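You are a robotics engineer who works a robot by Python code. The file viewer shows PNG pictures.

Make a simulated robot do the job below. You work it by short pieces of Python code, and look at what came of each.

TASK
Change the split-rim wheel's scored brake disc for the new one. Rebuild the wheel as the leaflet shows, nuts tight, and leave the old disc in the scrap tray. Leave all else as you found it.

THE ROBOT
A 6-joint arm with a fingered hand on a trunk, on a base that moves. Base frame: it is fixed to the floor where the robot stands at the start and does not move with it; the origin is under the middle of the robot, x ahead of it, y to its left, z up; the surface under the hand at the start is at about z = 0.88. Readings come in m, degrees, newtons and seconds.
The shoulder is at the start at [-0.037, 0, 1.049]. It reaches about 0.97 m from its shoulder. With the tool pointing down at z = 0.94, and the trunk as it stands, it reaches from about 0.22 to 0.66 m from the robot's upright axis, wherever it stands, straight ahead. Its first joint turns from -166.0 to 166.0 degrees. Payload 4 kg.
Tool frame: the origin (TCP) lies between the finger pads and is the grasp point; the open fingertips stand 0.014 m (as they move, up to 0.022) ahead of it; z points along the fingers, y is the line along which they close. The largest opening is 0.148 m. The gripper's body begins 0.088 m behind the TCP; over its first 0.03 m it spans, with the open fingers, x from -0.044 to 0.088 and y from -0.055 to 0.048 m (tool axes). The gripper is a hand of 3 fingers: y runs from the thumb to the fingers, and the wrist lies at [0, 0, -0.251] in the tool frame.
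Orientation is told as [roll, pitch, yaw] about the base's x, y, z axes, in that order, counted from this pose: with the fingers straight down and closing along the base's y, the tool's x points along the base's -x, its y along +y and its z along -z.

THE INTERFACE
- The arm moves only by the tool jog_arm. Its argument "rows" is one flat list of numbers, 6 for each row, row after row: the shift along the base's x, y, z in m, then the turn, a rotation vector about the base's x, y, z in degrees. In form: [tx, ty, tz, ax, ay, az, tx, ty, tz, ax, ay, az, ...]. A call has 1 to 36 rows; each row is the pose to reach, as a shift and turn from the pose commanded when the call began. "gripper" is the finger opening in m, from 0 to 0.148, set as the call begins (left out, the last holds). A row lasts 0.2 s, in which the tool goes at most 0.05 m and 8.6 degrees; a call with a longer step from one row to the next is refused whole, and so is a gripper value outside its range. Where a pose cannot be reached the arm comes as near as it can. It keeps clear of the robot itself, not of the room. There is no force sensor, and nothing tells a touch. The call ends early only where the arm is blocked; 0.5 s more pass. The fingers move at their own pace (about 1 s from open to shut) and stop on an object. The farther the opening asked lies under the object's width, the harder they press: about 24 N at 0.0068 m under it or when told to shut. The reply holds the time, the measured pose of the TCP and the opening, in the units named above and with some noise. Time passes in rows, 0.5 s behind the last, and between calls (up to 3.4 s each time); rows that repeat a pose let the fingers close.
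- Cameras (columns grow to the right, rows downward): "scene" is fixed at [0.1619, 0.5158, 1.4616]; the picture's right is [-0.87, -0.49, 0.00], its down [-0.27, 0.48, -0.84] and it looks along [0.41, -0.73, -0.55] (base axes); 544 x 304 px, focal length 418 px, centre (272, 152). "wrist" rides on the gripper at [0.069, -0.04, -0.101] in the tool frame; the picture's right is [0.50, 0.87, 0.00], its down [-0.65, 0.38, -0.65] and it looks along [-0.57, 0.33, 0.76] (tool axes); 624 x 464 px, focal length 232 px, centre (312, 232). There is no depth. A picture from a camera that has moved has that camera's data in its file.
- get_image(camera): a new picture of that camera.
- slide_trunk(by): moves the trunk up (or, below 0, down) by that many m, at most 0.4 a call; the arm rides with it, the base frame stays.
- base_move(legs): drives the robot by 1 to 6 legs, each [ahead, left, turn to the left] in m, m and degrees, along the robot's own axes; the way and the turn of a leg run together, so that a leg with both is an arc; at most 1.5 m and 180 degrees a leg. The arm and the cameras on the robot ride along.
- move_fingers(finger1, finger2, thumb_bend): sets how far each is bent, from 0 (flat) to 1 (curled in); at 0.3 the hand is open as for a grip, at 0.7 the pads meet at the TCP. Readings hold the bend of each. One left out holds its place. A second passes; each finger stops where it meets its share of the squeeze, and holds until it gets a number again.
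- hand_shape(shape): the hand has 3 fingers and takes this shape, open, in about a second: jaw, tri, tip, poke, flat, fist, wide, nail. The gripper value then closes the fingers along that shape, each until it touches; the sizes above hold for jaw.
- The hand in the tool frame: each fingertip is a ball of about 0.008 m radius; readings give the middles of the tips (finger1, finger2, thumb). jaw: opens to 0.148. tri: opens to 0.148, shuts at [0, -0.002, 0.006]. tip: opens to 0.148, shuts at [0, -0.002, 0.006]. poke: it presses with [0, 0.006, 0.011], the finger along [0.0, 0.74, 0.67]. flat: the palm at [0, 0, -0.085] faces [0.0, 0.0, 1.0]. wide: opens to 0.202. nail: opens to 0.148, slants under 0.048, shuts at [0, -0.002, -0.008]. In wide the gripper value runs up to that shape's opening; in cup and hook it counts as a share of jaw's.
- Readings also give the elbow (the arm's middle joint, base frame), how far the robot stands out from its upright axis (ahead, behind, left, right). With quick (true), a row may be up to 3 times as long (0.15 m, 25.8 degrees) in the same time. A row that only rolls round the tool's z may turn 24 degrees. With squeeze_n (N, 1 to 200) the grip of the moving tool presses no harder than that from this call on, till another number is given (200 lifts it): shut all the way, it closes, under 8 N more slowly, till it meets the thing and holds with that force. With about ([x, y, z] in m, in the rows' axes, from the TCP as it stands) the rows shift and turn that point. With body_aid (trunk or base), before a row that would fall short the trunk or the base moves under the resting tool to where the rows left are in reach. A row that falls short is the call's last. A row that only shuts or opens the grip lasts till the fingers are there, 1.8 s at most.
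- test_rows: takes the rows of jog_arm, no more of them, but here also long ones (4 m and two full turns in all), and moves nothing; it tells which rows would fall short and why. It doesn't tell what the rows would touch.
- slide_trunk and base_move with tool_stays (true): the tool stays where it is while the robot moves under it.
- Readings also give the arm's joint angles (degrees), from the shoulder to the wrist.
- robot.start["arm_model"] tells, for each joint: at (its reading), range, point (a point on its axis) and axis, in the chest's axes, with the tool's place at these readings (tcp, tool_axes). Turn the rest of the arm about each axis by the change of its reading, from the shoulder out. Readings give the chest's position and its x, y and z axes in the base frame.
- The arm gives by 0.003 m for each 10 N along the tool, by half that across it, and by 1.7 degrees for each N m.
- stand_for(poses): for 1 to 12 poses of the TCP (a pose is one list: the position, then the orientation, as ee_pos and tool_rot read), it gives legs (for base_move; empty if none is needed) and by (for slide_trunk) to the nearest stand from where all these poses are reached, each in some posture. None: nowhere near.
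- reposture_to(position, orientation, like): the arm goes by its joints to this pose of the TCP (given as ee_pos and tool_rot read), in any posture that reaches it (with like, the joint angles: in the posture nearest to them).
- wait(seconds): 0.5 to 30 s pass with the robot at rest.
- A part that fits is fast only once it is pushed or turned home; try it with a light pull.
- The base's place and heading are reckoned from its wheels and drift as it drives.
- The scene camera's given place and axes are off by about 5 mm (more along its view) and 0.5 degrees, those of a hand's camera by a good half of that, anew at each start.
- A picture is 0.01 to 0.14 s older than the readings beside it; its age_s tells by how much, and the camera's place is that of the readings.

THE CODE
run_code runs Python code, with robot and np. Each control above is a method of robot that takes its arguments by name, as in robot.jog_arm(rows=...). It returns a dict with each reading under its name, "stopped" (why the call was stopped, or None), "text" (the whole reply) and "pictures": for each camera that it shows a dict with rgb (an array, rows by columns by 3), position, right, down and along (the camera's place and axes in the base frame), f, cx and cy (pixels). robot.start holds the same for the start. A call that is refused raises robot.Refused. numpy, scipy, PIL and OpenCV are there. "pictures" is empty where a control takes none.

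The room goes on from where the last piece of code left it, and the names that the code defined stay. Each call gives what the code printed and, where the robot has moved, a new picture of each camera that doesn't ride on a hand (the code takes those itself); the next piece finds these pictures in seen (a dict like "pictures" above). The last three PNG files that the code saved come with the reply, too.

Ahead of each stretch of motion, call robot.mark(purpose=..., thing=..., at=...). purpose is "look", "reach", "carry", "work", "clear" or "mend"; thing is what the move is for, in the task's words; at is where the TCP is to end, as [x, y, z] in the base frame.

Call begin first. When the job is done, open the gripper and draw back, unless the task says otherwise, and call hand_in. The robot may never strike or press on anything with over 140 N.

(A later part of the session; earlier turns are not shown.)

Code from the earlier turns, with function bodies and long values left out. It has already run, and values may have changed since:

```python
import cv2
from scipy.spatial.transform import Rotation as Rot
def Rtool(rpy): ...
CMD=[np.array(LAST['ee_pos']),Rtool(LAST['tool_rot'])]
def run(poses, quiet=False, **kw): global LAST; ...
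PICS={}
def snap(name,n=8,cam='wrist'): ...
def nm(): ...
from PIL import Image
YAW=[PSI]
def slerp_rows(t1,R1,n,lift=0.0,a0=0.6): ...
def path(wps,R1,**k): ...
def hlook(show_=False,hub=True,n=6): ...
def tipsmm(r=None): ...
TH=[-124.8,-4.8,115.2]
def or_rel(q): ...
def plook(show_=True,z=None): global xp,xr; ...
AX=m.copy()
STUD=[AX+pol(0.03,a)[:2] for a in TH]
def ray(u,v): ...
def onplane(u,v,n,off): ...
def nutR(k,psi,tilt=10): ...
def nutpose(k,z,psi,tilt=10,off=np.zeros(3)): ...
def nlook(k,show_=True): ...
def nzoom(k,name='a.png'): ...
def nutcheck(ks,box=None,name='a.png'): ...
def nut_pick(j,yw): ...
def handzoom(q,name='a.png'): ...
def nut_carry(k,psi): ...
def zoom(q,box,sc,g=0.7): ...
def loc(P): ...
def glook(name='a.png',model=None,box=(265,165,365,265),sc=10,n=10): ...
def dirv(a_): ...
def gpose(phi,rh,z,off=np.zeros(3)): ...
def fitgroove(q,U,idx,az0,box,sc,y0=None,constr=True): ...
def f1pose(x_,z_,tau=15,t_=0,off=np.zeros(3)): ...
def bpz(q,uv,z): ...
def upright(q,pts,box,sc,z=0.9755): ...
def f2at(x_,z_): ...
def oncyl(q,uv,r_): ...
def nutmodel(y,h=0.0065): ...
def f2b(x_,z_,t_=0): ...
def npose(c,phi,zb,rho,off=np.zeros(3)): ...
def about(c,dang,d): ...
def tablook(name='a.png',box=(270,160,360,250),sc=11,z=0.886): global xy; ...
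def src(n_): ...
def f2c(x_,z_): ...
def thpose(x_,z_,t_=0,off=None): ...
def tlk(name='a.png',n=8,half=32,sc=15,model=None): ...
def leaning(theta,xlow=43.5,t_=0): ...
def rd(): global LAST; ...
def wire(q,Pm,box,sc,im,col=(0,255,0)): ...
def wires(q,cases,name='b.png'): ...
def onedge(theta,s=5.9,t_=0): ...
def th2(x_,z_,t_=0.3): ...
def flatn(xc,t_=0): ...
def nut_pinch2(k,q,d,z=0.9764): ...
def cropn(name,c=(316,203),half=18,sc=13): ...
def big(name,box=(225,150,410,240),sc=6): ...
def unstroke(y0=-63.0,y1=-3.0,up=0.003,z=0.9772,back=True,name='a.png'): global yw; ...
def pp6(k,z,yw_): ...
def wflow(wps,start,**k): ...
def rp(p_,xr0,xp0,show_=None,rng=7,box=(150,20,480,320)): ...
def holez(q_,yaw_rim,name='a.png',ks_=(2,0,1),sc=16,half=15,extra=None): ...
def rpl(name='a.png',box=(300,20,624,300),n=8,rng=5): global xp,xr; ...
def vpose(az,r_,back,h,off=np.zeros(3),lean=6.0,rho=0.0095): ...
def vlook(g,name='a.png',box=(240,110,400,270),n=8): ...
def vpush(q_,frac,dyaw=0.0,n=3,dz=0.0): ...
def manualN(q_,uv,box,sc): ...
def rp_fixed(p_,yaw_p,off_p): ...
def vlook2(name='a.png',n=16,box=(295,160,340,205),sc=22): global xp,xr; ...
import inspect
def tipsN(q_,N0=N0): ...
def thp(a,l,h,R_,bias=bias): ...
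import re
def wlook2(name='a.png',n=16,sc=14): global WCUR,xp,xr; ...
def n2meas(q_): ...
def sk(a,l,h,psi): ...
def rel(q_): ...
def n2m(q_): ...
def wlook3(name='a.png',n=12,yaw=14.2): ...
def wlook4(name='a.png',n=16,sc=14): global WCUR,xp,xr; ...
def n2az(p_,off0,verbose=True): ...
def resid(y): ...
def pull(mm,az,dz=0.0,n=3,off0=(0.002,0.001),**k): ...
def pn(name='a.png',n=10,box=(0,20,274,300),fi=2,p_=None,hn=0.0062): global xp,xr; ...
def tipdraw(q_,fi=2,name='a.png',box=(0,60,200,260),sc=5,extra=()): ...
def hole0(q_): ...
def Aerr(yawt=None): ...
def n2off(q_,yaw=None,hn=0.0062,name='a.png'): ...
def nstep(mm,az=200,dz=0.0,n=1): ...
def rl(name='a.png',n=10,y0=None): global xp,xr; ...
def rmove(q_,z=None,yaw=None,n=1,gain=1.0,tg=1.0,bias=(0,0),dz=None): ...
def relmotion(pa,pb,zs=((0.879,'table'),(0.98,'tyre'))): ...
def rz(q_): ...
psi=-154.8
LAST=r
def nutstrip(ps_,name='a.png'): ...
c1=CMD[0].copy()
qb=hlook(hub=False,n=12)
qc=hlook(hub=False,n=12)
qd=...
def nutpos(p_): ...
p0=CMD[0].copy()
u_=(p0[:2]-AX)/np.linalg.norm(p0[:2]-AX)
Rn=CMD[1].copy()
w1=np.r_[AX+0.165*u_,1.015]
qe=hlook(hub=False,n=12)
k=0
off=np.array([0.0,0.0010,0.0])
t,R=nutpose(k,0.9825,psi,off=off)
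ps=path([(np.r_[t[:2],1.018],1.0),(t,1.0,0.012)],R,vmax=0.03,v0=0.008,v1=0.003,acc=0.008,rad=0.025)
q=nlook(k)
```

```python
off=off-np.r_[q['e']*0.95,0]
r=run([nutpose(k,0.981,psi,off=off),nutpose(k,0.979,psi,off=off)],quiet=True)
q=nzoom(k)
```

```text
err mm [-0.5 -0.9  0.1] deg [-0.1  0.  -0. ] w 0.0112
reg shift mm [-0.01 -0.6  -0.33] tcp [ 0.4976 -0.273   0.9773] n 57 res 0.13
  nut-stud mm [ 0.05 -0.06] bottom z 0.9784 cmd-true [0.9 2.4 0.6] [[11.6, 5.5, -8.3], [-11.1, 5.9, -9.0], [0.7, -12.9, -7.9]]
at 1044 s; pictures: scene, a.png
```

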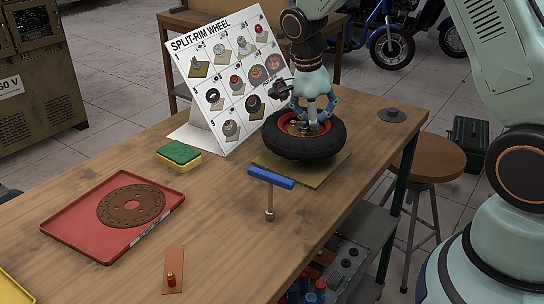

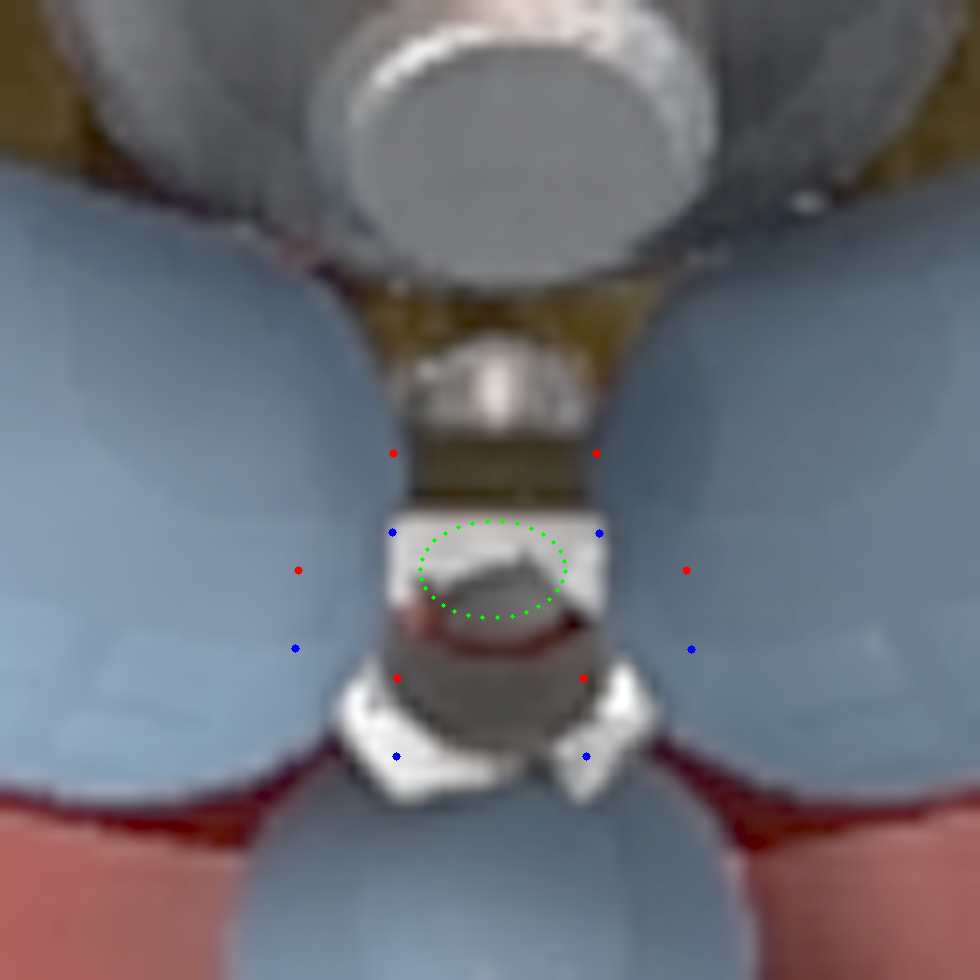

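```python
off=off+np.r_[0.0002*dirv(TH[0])[:2],0]
r=run([nutpose(k,0.977,psi,off=off)],quiet=True)
q=nzoom(k,'a.png')
box=(280,180,350,250)
Image.fromarray(np.hstack([(255*(cv2.resize(p_['rgb'][box[1]:box[3],box[0]:box[2]],None,fx=8,fy=8,interpolation=cv2.INTER_CUBIC)/255.)**0.55).astype(np.uint8) for p_ in (PICS['w336'],PICS['w338'],q)])).save('b.png')
```

```text
err mm [ 0.  -0.7  0.1] deg [-0.1  0.  -0.1] w 0.011
reg shift mm [-0.44 -0.83  0.4 ] tcp [ 0.4977 -0.2731  0.9763] n 57 res 0.15
  nut-stud mm [ 0.24 -0.17] bottom z 0.9775 cmd-true [ 0.6  2.4 -0.5] [[11.6, 5.5, -8.3], [-11.1, 5.9, -9.0], [0.7, -12.9, -7.9]]
at 1044 s; pictures: scene, a.png, b.png
```

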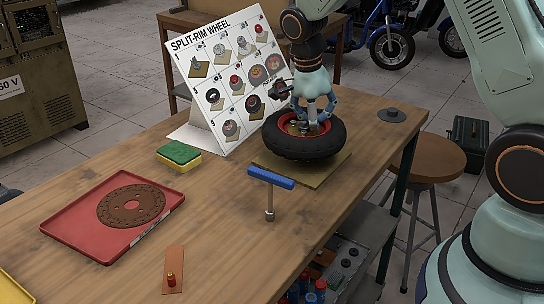

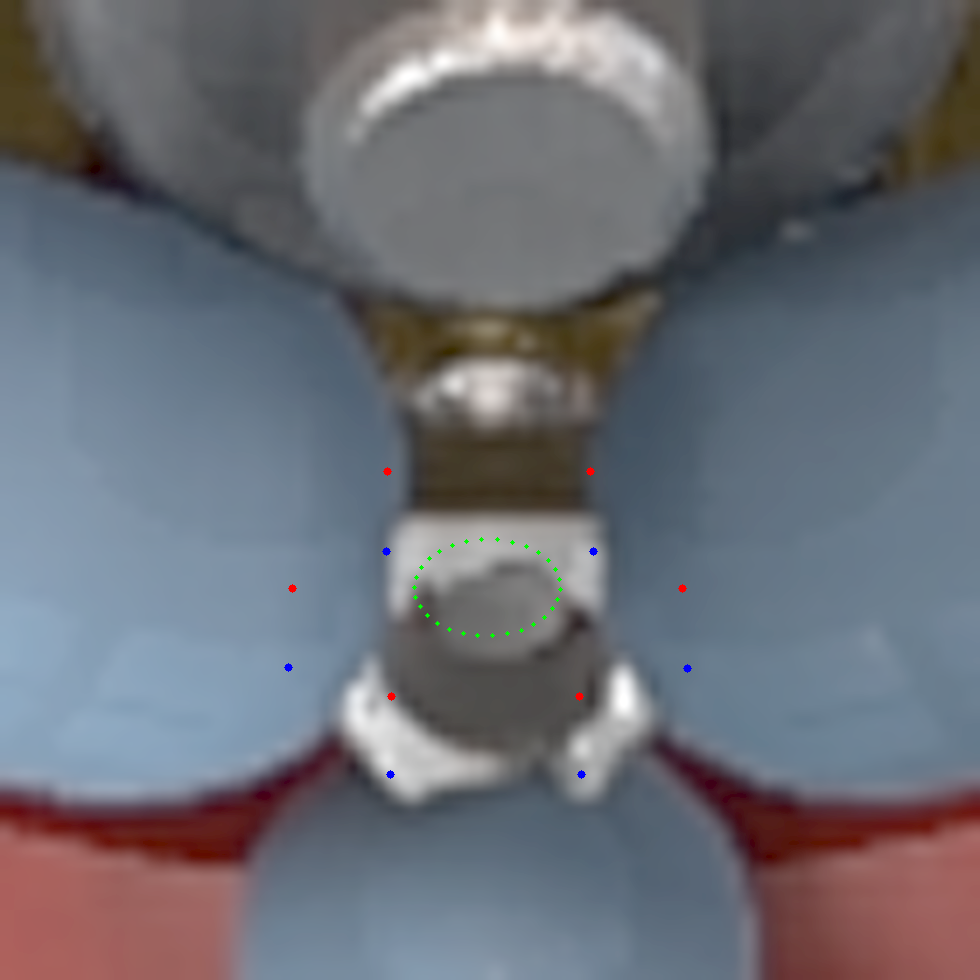

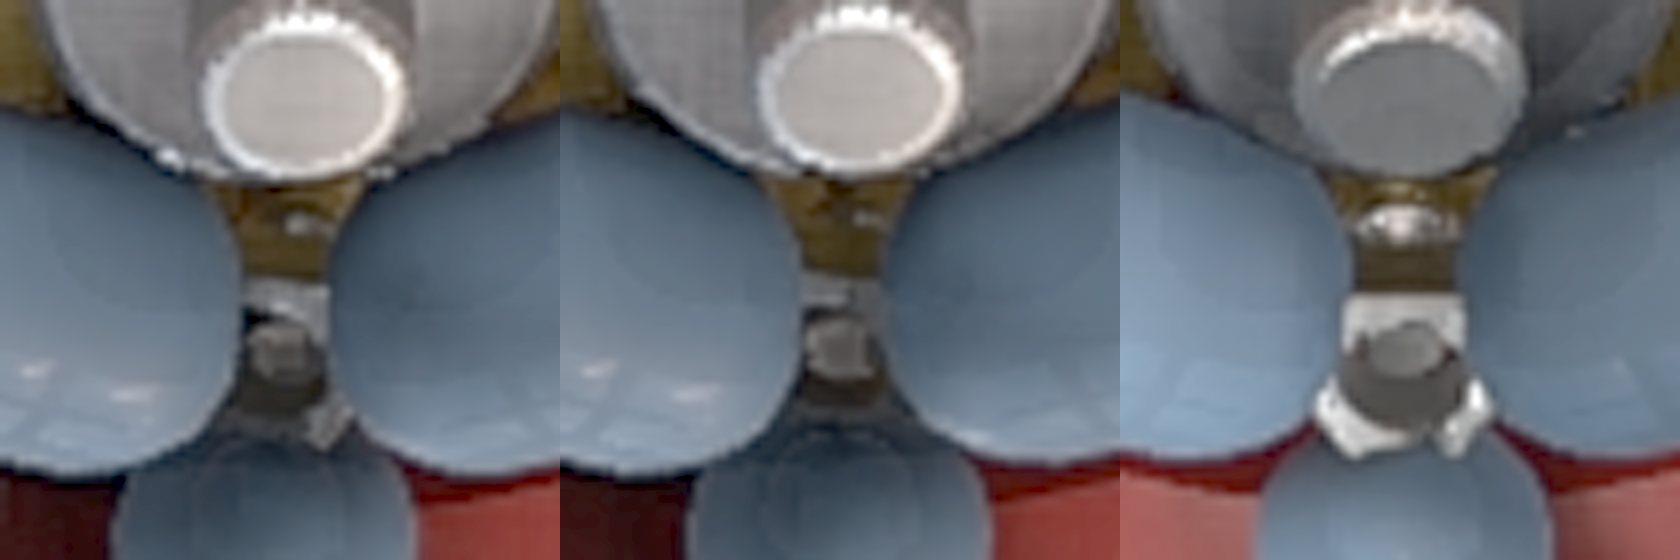

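```python
r=run([nutpose(k,0.9758,psi,tilt=9,off=off)],quiet=True)
q=nzoom(k,'a.png')
```

```text
err mm [-0.8 -0.8  1.4] deg [-0.  -0.1  0.1] w 0.0106
reg shift mm [-0.07 -0.62 -0.74] tcp [ 0.498  -0.2727  0.9752] n 56 res 0.17
  nut-stud mm [0.47 0.26] bottom z 0.9763 cmd-true [ 0.4  2.  -0.5] [[10.8, 6.0, -8.2], [-11.0, 7.2, -7.9], [-0.8, -13.4, -8.8]]
at 1045 s; pictures: scene, a.png
```

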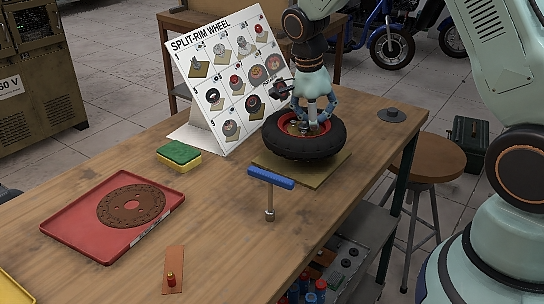

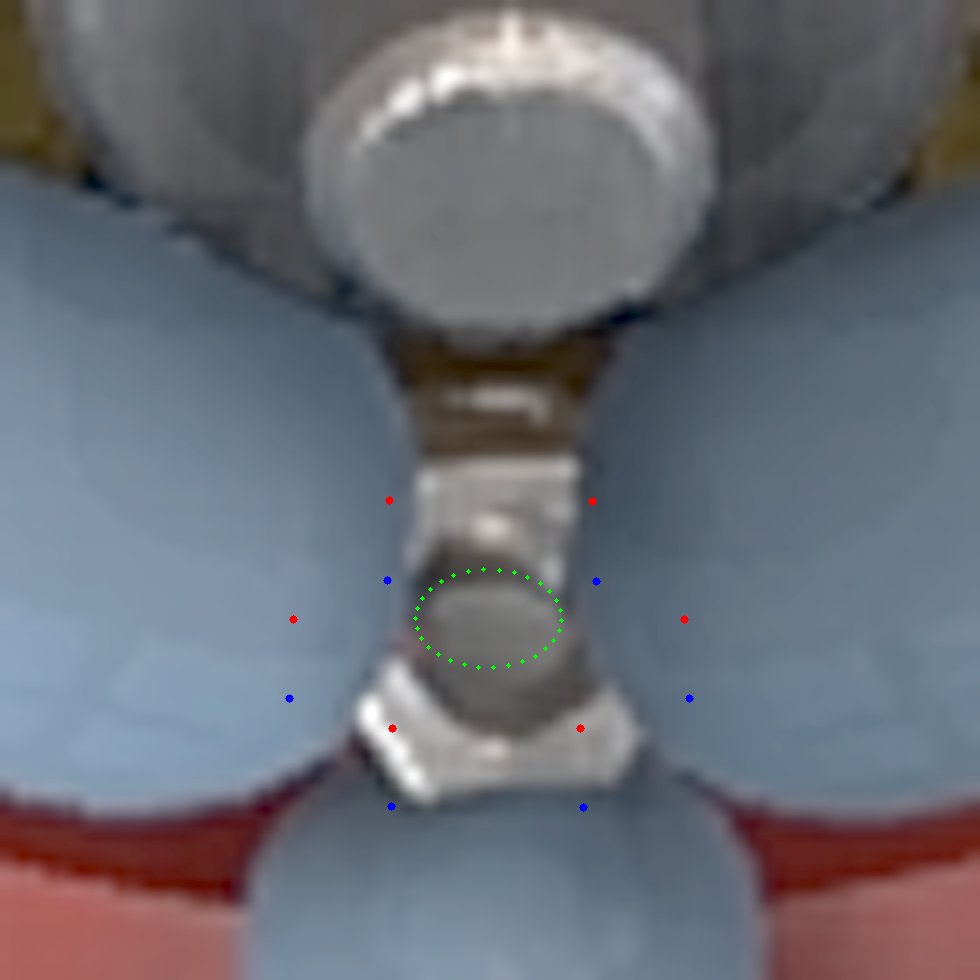

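```python
off=off+np.r_[0.0014*dirv(TH[0])[:2],0]
r=run([nutpose(k,0.9758,psi,tilt=8.5,off=off)],quiet=True)
q=nzoom(k,'a.png')
```

```text
err mm [ 0.9 -1.   1.2] deg [-0.2 -0.1  0. ] w 0.0102
reg shift mm [ 0.4  -0.11 -0.82] tcp [ 0.4977 -0.2737  0.9753] n 56 res 0.13
  nut-stud mm [ 0.14 -0.82] bottom z 0.9764 cmd-true [-0.1  1.9 -0.6] [[10.8, 6.0, -8.2], [-10.0, 6.7, -8.8], [-0.8, -13.4, -8.8]]
at 1045 s; pictures: scene, a.png
```

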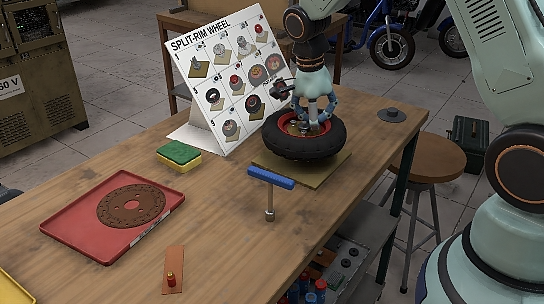

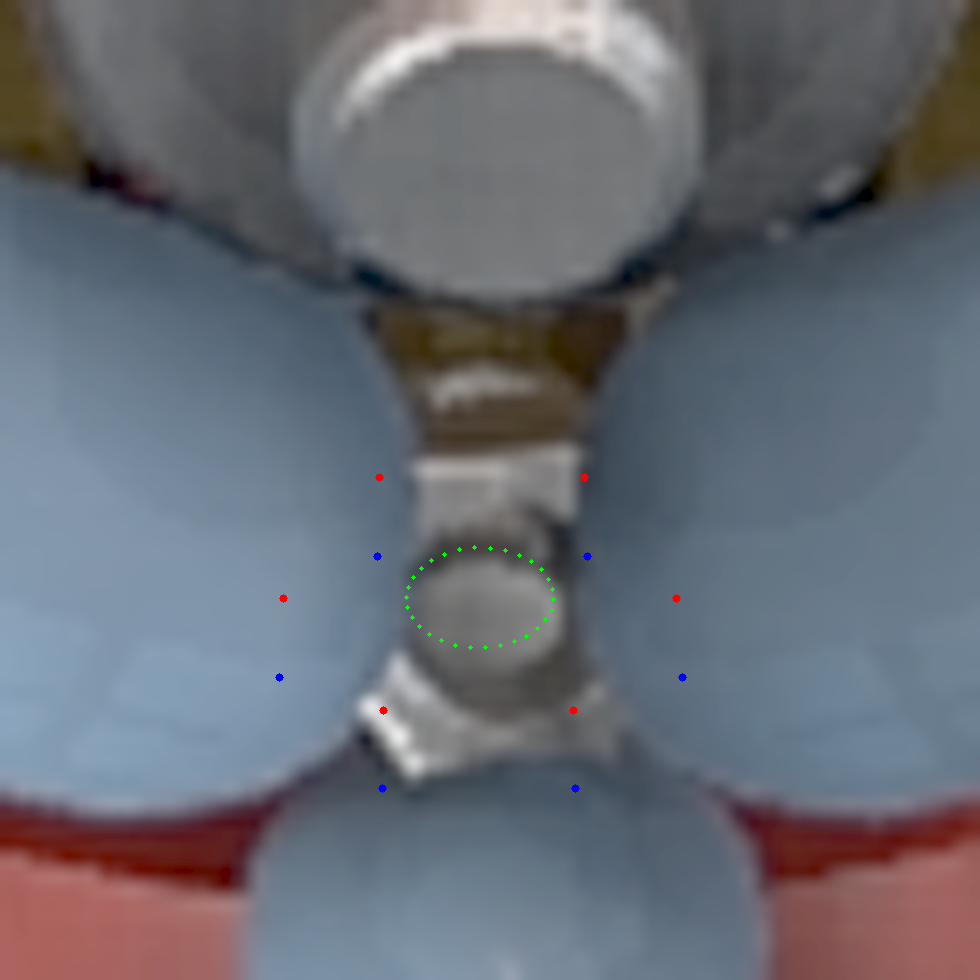

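```python
robot.mark(purpose='clear',thing='third nut',at=[float(v) for v in CMD[0]+[0,0,0.03]])
c=CMD[0].copy(); R=CMD[1].copy()
r=run([(c+[0,0,0.0005],R),(c+[0,0,0.001],R),(c+[0,0,0.006],R),(c+[0,0,0.016],R),(c+[0.002,0.003,0.026],nutR(0,psi,5))],quiet=True,gripper=0.024)
q=nutcheck([2,0,1])
```

```text
err mm [ 0.5 -0.5 -0.6] deg [-0.1  0.   0. ] w 0.0232
reg shift mm [-0.11 -1.21 -0.85] tcp [ 0.4999 -0.2716  0.9995] n 60 res 0.11
  nut xy [ 0.5013 -0.2214] z 0.9770 corner 55.3 af 12.3 61 0.18
   off mm [-0.6 -0.7]
  nut xy [ 0.4969 -0.2737] z 0.9770 corner 26.1 af 13.3 45 0.09
   off mm [-0.7 -1.3]
  nut xy [ 0.5445 -0.2514] z 0.9770 corner 27.1 af 13.1 65 0.09
   off mm [-0.1 -1.1]
at 1047 s; pictures: scene
```

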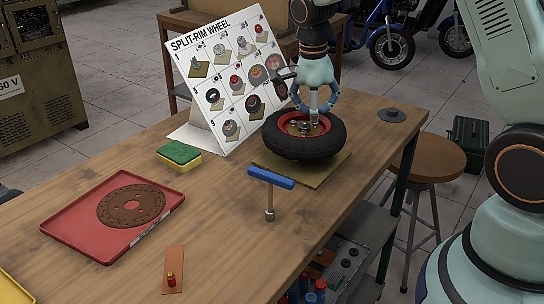

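```python
Image.fromarray(zoom(q,(200,70,430,250),6,g=0.7)).save('b.png')
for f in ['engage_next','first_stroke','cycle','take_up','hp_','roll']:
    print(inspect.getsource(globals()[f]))
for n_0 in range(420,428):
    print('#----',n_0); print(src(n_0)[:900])
```

```text
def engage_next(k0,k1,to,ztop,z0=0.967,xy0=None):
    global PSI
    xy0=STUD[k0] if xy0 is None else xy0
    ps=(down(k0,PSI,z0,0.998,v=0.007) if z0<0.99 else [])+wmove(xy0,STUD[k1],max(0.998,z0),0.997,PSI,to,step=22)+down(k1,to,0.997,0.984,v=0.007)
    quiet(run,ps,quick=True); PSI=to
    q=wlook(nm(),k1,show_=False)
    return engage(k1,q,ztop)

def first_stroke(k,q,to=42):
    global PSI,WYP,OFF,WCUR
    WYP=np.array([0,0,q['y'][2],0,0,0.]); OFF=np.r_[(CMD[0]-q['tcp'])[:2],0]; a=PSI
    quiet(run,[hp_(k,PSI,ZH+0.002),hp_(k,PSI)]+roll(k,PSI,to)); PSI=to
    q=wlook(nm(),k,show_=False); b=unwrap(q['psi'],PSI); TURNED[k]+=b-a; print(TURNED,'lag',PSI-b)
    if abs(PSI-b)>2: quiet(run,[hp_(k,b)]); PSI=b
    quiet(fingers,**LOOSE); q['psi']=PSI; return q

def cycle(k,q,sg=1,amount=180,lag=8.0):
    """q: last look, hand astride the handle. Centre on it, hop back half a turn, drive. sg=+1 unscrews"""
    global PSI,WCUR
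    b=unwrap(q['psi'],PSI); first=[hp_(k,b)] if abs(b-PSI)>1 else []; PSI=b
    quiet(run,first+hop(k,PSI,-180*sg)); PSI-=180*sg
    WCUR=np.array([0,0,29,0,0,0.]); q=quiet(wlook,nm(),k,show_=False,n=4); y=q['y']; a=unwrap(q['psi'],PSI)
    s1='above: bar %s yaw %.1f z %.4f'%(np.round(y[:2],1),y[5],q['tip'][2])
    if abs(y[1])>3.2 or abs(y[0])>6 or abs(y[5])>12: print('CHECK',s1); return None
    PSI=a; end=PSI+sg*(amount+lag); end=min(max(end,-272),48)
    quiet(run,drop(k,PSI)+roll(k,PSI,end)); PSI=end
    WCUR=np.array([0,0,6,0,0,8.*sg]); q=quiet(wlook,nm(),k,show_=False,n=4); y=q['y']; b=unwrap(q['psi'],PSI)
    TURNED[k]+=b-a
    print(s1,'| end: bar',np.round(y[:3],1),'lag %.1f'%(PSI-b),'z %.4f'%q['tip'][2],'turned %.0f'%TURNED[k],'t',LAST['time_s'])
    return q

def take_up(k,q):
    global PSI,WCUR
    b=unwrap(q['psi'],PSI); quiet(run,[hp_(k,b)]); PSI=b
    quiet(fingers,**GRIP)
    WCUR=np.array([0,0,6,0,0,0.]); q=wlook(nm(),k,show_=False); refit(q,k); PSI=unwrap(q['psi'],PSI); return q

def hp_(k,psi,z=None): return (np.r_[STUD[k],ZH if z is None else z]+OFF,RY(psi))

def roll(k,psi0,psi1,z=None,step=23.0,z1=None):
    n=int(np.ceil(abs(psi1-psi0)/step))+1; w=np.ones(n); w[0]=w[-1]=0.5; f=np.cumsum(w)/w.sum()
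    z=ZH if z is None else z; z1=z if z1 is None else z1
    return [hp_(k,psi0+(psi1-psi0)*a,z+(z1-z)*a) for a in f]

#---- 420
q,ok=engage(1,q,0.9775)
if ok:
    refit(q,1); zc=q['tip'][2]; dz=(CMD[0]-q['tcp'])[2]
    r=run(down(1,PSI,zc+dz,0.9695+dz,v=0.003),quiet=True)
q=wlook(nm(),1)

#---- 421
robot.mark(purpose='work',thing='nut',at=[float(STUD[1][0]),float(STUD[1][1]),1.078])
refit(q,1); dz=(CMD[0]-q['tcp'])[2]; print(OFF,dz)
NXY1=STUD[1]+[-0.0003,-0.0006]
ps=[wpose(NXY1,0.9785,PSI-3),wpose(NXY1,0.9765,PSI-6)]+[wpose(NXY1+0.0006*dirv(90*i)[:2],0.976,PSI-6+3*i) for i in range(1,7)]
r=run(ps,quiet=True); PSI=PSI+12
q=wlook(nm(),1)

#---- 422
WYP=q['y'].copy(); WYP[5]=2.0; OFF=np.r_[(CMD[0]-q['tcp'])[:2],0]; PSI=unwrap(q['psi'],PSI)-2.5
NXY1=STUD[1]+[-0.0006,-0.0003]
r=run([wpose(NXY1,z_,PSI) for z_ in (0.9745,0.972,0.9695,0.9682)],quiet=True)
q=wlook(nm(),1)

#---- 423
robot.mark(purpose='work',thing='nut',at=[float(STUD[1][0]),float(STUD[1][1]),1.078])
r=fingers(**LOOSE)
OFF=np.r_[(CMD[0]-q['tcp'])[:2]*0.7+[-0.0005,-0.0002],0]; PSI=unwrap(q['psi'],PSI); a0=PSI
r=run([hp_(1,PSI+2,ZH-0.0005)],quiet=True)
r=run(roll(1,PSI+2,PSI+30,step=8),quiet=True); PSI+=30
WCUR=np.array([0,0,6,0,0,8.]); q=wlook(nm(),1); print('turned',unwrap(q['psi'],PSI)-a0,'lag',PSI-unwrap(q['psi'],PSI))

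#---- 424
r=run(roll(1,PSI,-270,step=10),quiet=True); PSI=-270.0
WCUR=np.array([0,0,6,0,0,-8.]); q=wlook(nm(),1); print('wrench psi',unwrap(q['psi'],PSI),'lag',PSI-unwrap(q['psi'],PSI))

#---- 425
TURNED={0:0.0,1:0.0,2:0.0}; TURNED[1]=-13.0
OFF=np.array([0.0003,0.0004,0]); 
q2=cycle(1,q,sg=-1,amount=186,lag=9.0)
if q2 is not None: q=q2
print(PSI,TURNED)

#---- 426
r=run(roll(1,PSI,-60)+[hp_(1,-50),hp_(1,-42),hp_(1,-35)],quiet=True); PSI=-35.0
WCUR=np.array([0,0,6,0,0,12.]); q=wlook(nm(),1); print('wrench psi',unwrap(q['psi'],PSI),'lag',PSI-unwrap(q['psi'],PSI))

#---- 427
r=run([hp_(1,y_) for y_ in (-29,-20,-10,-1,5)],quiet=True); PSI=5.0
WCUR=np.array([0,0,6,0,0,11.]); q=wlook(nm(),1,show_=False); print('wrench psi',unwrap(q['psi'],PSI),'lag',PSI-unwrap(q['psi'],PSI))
at 1047 s; pictures: b.png
```

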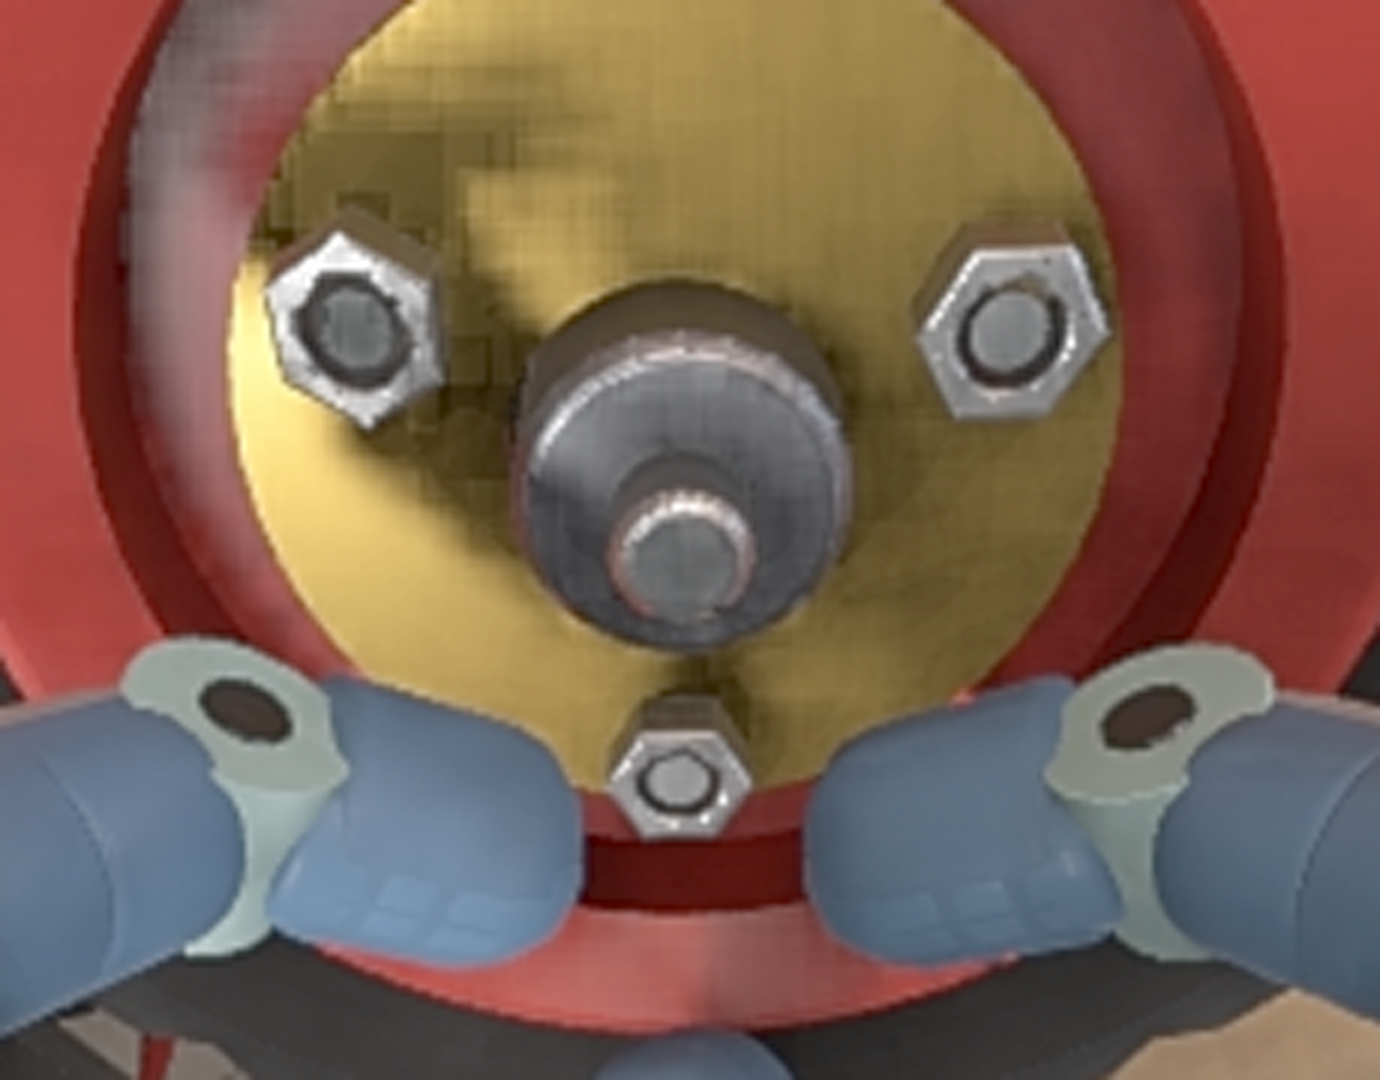

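```python
cnt=0
for k_,p_ in PICS.items():
    r_0=p_.get('read') or {}
    if 'time_s' in r_0 and 40<r_0['time_s']<330 and r_0['ee_pos'][2]>1.06 and r_0['ee_pos'][2]<1.09 and 'cmd' in p_:
        er=Rot.from_matrix(Rtool(r_0['tool_rot'])@p_['cmd'][1].T).as_rotvec(degrees=True)
        if abs(er[2])>0.55 or cnt<14: print(k_,r_0['time_s'],r_0['ee_pos'],r_0['tool_rot'][2],'err',np.round(er,1),r_0['bend'],tipsmm(r_0))
        cnt+=1
```

```text
w34 85.2 [0.4983, -0.2764, 1.0774] 85.0 err [-0.1 -0.1  0.2] [0.56, 0.57, 0.69] [[23.9, 18.1, 12.9], [-23.1, 17.4, 12.5], [-0.7, -6.8, 5.1]]
w35 87.4 [0.4964, -0.2732, 1.075] 124.7 err [-0.1 -0.1 -0.1] [0.56, 0.57, 0.69] [[22.6, 18.8, 13.1], [-24.3, 17.4, 12.5], [-0.8, -7.0, 3.3]]
w36 94.7 [0.4973, -0.2832, 1.0766] 41.5 err [0.1 0.1 0.1] [0.56, 0.57, 0.69] [[22.6, 18.8, 13.1], [-22.6, 17.4, 12.1], [-0.8, -7.0, 3.3]]
w39 102.0 [0.5441, -0.2579, 1.0772] 84.9 err [ 0.1 -0.2  0.1] [0.56, 0.57, 0.69] [[22.6, 18.8, 13.1], [-22.6, 17.4, 12.1], [-0.8, -7.0, 3.3]]
w40 108.2 [0.5417, -0.2616, 1.0774] 41.3 err [-0.  -0.2 -0.1] [0.57, 0.58, 0.7] [[23.8, 17.1, 12.5], [-20.2, 14.5, 13.7], [-0.2, -10.3, 7.0]]
w43 114.4 [0.5446, -0.255, 1.0813] 97.2 err [-0.2  0.   0.3] [0.56, 0.58, 0.7] [[23.1, 19.5, 12.0], [-19.9, 16.7, 13.5], [0.7, -8.3, 6.1]]
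w44 115.5 [0.5438, -0.254, 1.0858] 97.1 err [0.1 0.2 0.2] [0.59, 0.6, 0.69] [[22.0, 12.1, 12.2], [-19.6, 10.8, 13.3], [0.5, -11.1, 7.5]]
w45 116.5 [0.537, -0.2524, 1.0773] 96.3 err [ 0. -0.  0.] [0.58, 0.59, 0.7] [[22.3, 13.8, 12.6], [-18.6, 13.1, 12.7], [0.3, -8.5, 6.1]]
w46 117.0 [0.5453, -0.2513, 1.0766] 96.3 err [0.  0.1 0. ] [0.58, 0.59, 0.7] [[22.3, 13.8, 12.6], [-18.6, 13.1, 12.7], [0.3, -8.5, 6.1]]
w47 117.6 [0.5476, -0.2531, 1.0752] 96.3 err [ 0. -0.  0.] [0.58, 0.59, 0.7] [[22.3, 13.8, 12.6], [-18.6, 13.1, 12.7], [0.3, -8.5, 6.1]]
w48 118.7 [0.5479, -0.2535, 1.0723] 96.3 err [ 0. -0.  0.] [0.58, 0.59, 0.7] [[22.3, 13.8, 12.6], [-18.6, 13.1, 12.7], [0.3, -8.5, 6.1]]
w49 119.5 [0.541, -0.2529, 1.0742] 96.3 err [-0.1 -0.   0.2] [0.58, 0.59, 0.7] [[22.3, 13.8, 12.6], [-18.6, 13.1, 12.7], [0.3, -8.5, 6.1]]
w50 120.1 [0.5432, -0.2523, 1.0703] 96.3 err [-0.1 -0.   0.2] [0.58, 0.59, 0.7] [[22.3, 13.8, 12.6], [-18.6, 13.1, 12.7], [0.3, -8.5, 6.1]]
w51 125.6 [0.5417, -0.2551, 1.0664] 43.8 err [-0.3  0.1  0.3] [0.58, 0.59, 0.69] [[21.1, 15.4, 13.0], [-18.6, 13.1, 12.7], [0.4, -6.6, 4.8]]
at 1047 s; pictures: none, as the robot has not moved
```

```python
print([k for k in PICS if not re.match(r'w\d+$',k)])
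s=snap('sc_l',24,'scene'); Image.fromarray(cv2.resize(s['rgb'][0:165,155:310],None,fx=8,fy=8,interpolation=cv2.INTER_CUBIC)).save('a.png')
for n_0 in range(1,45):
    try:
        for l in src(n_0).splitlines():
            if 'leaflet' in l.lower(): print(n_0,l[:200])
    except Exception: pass
```

```text
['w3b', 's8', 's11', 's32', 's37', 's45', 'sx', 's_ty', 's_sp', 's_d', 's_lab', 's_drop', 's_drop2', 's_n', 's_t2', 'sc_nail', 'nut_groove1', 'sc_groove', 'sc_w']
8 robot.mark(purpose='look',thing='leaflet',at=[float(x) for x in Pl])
at 1047 s; pictures: a.png
```

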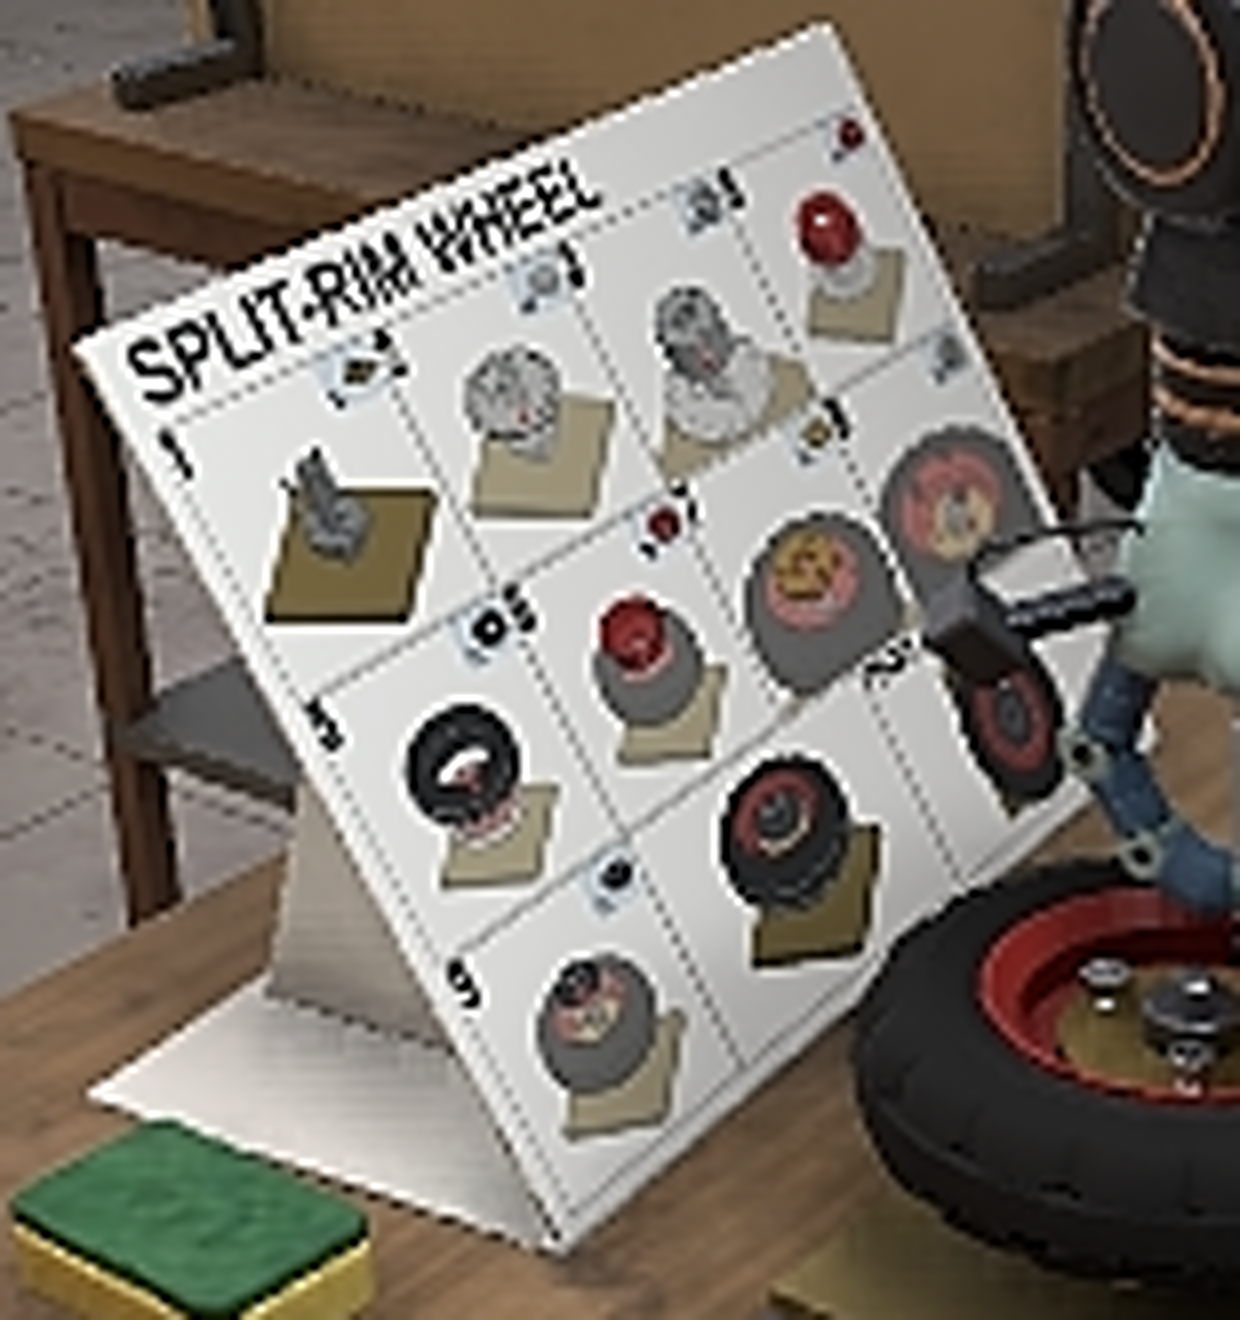

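```python
import inspect
n=426
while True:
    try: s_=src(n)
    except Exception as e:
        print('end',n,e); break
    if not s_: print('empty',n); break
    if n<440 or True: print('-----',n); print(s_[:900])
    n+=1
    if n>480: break
```

```text
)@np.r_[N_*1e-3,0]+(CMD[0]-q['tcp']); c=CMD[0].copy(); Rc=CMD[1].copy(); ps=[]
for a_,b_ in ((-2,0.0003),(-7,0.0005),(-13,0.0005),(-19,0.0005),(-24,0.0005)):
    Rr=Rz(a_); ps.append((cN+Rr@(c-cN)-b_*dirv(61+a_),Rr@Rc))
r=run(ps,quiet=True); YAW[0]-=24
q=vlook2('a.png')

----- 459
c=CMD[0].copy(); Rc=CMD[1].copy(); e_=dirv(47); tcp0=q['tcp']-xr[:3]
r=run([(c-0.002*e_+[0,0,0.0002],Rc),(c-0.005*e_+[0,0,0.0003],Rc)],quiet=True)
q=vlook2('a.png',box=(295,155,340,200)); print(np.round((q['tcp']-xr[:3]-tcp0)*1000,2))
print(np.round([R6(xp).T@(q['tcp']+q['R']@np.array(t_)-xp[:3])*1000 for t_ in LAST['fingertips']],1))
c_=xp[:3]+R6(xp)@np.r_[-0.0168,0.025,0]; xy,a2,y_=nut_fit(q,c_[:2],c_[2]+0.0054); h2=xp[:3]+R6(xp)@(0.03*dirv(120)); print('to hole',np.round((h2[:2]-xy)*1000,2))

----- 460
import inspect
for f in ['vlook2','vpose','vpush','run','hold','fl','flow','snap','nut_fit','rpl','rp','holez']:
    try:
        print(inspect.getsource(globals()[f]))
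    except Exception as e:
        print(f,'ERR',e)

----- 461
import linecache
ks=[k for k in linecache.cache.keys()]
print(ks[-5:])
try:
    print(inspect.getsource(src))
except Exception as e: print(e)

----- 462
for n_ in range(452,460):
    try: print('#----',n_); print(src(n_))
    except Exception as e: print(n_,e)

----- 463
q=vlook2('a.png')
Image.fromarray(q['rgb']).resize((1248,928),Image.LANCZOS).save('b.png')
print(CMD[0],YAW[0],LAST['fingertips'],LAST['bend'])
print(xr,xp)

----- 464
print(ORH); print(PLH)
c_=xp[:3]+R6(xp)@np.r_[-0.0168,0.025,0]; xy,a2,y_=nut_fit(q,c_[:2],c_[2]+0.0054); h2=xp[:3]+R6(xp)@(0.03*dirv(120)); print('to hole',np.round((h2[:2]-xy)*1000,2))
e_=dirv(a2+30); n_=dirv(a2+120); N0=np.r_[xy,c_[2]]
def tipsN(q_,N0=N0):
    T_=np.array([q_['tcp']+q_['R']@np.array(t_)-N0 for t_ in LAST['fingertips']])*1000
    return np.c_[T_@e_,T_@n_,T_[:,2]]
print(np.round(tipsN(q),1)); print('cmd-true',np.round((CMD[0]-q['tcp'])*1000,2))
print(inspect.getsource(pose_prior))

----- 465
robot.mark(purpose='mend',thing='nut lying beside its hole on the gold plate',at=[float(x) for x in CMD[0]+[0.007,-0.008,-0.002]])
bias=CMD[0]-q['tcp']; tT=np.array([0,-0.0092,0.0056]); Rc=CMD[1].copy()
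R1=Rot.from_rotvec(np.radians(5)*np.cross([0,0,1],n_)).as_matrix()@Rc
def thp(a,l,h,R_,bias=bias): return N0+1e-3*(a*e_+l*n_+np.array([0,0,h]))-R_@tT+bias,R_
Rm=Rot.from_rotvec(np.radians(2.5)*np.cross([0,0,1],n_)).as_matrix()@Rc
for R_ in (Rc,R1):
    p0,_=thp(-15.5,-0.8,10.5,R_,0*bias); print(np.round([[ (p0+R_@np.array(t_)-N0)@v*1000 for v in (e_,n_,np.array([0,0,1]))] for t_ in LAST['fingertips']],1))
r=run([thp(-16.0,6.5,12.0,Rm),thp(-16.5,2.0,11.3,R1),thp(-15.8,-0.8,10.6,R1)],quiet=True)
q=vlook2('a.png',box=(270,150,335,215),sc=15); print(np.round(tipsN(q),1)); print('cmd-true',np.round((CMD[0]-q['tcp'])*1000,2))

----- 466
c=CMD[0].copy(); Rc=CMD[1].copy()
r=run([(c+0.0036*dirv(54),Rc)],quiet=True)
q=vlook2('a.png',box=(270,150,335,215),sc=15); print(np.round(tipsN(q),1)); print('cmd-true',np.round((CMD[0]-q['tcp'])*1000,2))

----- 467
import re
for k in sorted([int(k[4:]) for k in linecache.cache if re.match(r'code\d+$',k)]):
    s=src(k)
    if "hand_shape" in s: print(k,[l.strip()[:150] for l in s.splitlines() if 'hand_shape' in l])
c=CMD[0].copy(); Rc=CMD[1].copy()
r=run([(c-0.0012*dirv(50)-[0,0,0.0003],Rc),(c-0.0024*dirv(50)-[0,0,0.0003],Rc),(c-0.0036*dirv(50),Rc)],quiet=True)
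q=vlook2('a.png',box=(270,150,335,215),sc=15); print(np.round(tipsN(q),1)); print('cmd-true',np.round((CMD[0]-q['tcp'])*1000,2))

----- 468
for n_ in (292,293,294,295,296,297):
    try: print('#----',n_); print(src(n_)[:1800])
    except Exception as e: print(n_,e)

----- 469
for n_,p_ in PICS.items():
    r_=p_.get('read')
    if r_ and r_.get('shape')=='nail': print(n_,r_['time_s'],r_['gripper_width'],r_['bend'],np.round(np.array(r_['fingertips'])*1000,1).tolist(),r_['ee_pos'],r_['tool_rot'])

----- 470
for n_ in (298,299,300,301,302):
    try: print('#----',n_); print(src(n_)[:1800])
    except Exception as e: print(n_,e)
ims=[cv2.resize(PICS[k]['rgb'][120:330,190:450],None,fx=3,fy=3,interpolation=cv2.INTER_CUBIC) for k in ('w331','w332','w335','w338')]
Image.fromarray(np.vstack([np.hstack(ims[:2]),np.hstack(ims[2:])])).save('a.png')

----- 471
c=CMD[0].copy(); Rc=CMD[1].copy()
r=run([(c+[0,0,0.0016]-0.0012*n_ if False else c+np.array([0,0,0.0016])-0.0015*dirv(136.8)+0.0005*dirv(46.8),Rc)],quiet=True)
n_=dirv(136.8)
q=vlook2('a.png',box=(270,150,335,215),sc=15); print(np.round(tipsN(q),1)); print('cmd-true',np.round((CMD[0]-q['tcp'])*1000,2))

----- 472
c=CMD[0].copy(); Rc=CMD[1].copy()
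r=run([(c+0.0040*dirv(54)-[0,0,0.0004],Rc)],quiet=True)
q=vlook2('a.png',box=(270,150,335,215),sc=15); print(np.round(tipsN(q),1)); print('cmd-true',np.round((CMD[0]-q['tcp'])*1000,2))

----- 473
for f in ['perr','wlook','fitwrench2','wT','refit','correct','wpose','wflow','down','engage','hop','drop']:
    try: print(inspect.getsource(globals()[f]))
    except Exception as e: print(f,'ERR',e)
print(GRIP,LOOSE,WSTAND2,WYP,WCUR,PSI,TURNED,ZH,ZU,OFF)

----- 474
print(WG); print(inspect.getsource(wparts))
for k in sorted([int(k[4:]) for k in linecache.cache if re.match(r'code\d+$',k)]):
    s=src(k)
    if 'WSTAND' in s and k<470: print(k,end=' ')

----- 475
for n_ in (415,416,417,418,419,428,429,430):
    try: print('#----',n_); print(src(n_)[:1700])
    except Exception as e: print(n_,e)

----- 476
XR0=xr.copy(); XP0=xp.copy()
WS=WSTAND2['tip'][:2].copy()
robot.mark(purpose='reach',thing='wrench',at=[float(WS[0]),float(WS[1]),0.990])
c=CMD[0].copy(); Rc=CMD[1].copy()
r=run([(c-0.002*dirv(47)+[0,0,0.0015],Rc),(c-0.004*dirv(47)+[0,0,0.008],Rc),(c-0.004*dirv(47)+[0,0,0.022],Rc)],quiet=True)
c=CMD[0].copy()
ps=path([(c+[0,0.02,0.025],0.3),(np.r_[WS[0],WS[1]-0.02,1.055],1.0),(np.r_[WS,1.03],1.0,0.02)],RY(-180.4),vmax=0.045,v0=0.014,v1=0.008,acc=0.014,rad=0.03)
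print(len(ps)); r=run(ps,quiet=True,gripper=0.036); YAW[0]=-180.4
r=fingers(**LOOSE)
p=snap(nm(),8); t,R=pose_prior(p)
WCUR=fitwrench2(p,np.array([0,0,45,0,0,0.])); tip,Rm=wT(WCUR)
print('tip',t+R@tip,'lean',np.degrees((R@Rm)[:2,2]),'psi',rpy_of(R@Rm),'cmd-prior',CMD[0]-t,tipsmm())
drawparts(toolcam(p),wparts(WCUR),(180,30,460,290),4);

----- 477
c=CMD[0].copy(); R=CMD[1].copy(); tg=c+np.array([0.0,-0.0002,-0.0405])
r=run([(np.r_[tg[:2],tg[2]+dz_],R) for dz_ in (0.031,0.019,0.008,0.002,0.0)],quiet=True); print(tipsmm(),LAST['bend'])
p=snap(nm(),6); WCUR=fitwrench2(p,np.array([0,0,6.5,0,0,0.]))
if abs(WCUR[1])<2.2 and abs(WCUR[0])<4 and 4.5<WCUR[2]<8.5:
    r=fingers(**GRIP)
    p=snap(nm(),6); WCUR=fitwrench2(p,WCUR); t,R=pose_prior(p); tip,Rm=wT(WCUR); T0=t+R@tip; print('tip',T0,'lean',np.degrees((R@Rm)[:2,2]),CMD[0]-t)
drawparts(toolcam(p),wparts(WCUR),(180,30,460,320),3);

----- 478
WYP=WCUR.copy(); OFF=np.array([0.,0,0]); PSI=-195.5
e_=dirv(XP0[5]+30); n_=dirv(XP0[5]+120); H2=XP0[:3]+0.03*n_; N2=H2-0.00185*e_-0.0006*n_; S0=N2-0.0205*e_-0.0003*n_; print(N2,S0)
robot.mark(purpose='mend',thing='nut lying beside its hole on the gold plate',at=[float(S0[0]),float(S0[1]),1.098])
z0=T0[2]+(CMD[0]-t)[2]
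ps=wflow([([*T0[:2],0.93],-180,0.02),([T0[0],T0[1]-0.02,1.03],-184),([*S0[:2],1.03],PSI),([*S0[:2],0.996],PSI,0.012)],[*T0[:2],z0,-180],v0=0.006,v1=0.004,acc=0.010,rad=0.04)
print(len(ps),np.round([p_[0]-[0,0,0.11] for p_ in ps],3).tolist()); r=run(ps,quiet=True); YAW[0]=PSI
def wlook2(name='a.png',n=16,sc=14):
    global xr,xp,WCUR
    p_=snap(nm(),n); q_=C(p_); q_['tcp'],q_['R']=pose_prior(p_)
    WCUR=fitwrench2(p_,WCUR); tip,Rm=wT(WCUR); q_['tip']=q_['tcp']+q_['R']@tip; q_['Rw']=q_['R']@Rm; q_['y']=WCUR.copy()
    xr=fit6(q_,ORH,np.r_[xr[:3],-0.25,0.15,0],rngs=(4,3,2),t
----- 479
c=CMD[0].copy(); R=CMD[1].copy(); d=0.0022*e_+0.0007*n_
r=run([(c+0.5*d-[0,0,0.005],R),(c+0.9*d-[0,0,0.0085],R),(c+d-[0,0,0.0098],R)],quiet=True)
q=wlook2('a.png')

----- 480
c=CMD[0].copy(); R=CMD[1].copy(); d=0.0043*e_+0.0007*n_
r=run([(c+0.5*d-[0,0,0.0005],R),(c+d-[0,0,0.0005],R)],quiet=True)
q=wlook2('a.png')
at 1047 s; pictures: none, as the robot has not moved
```

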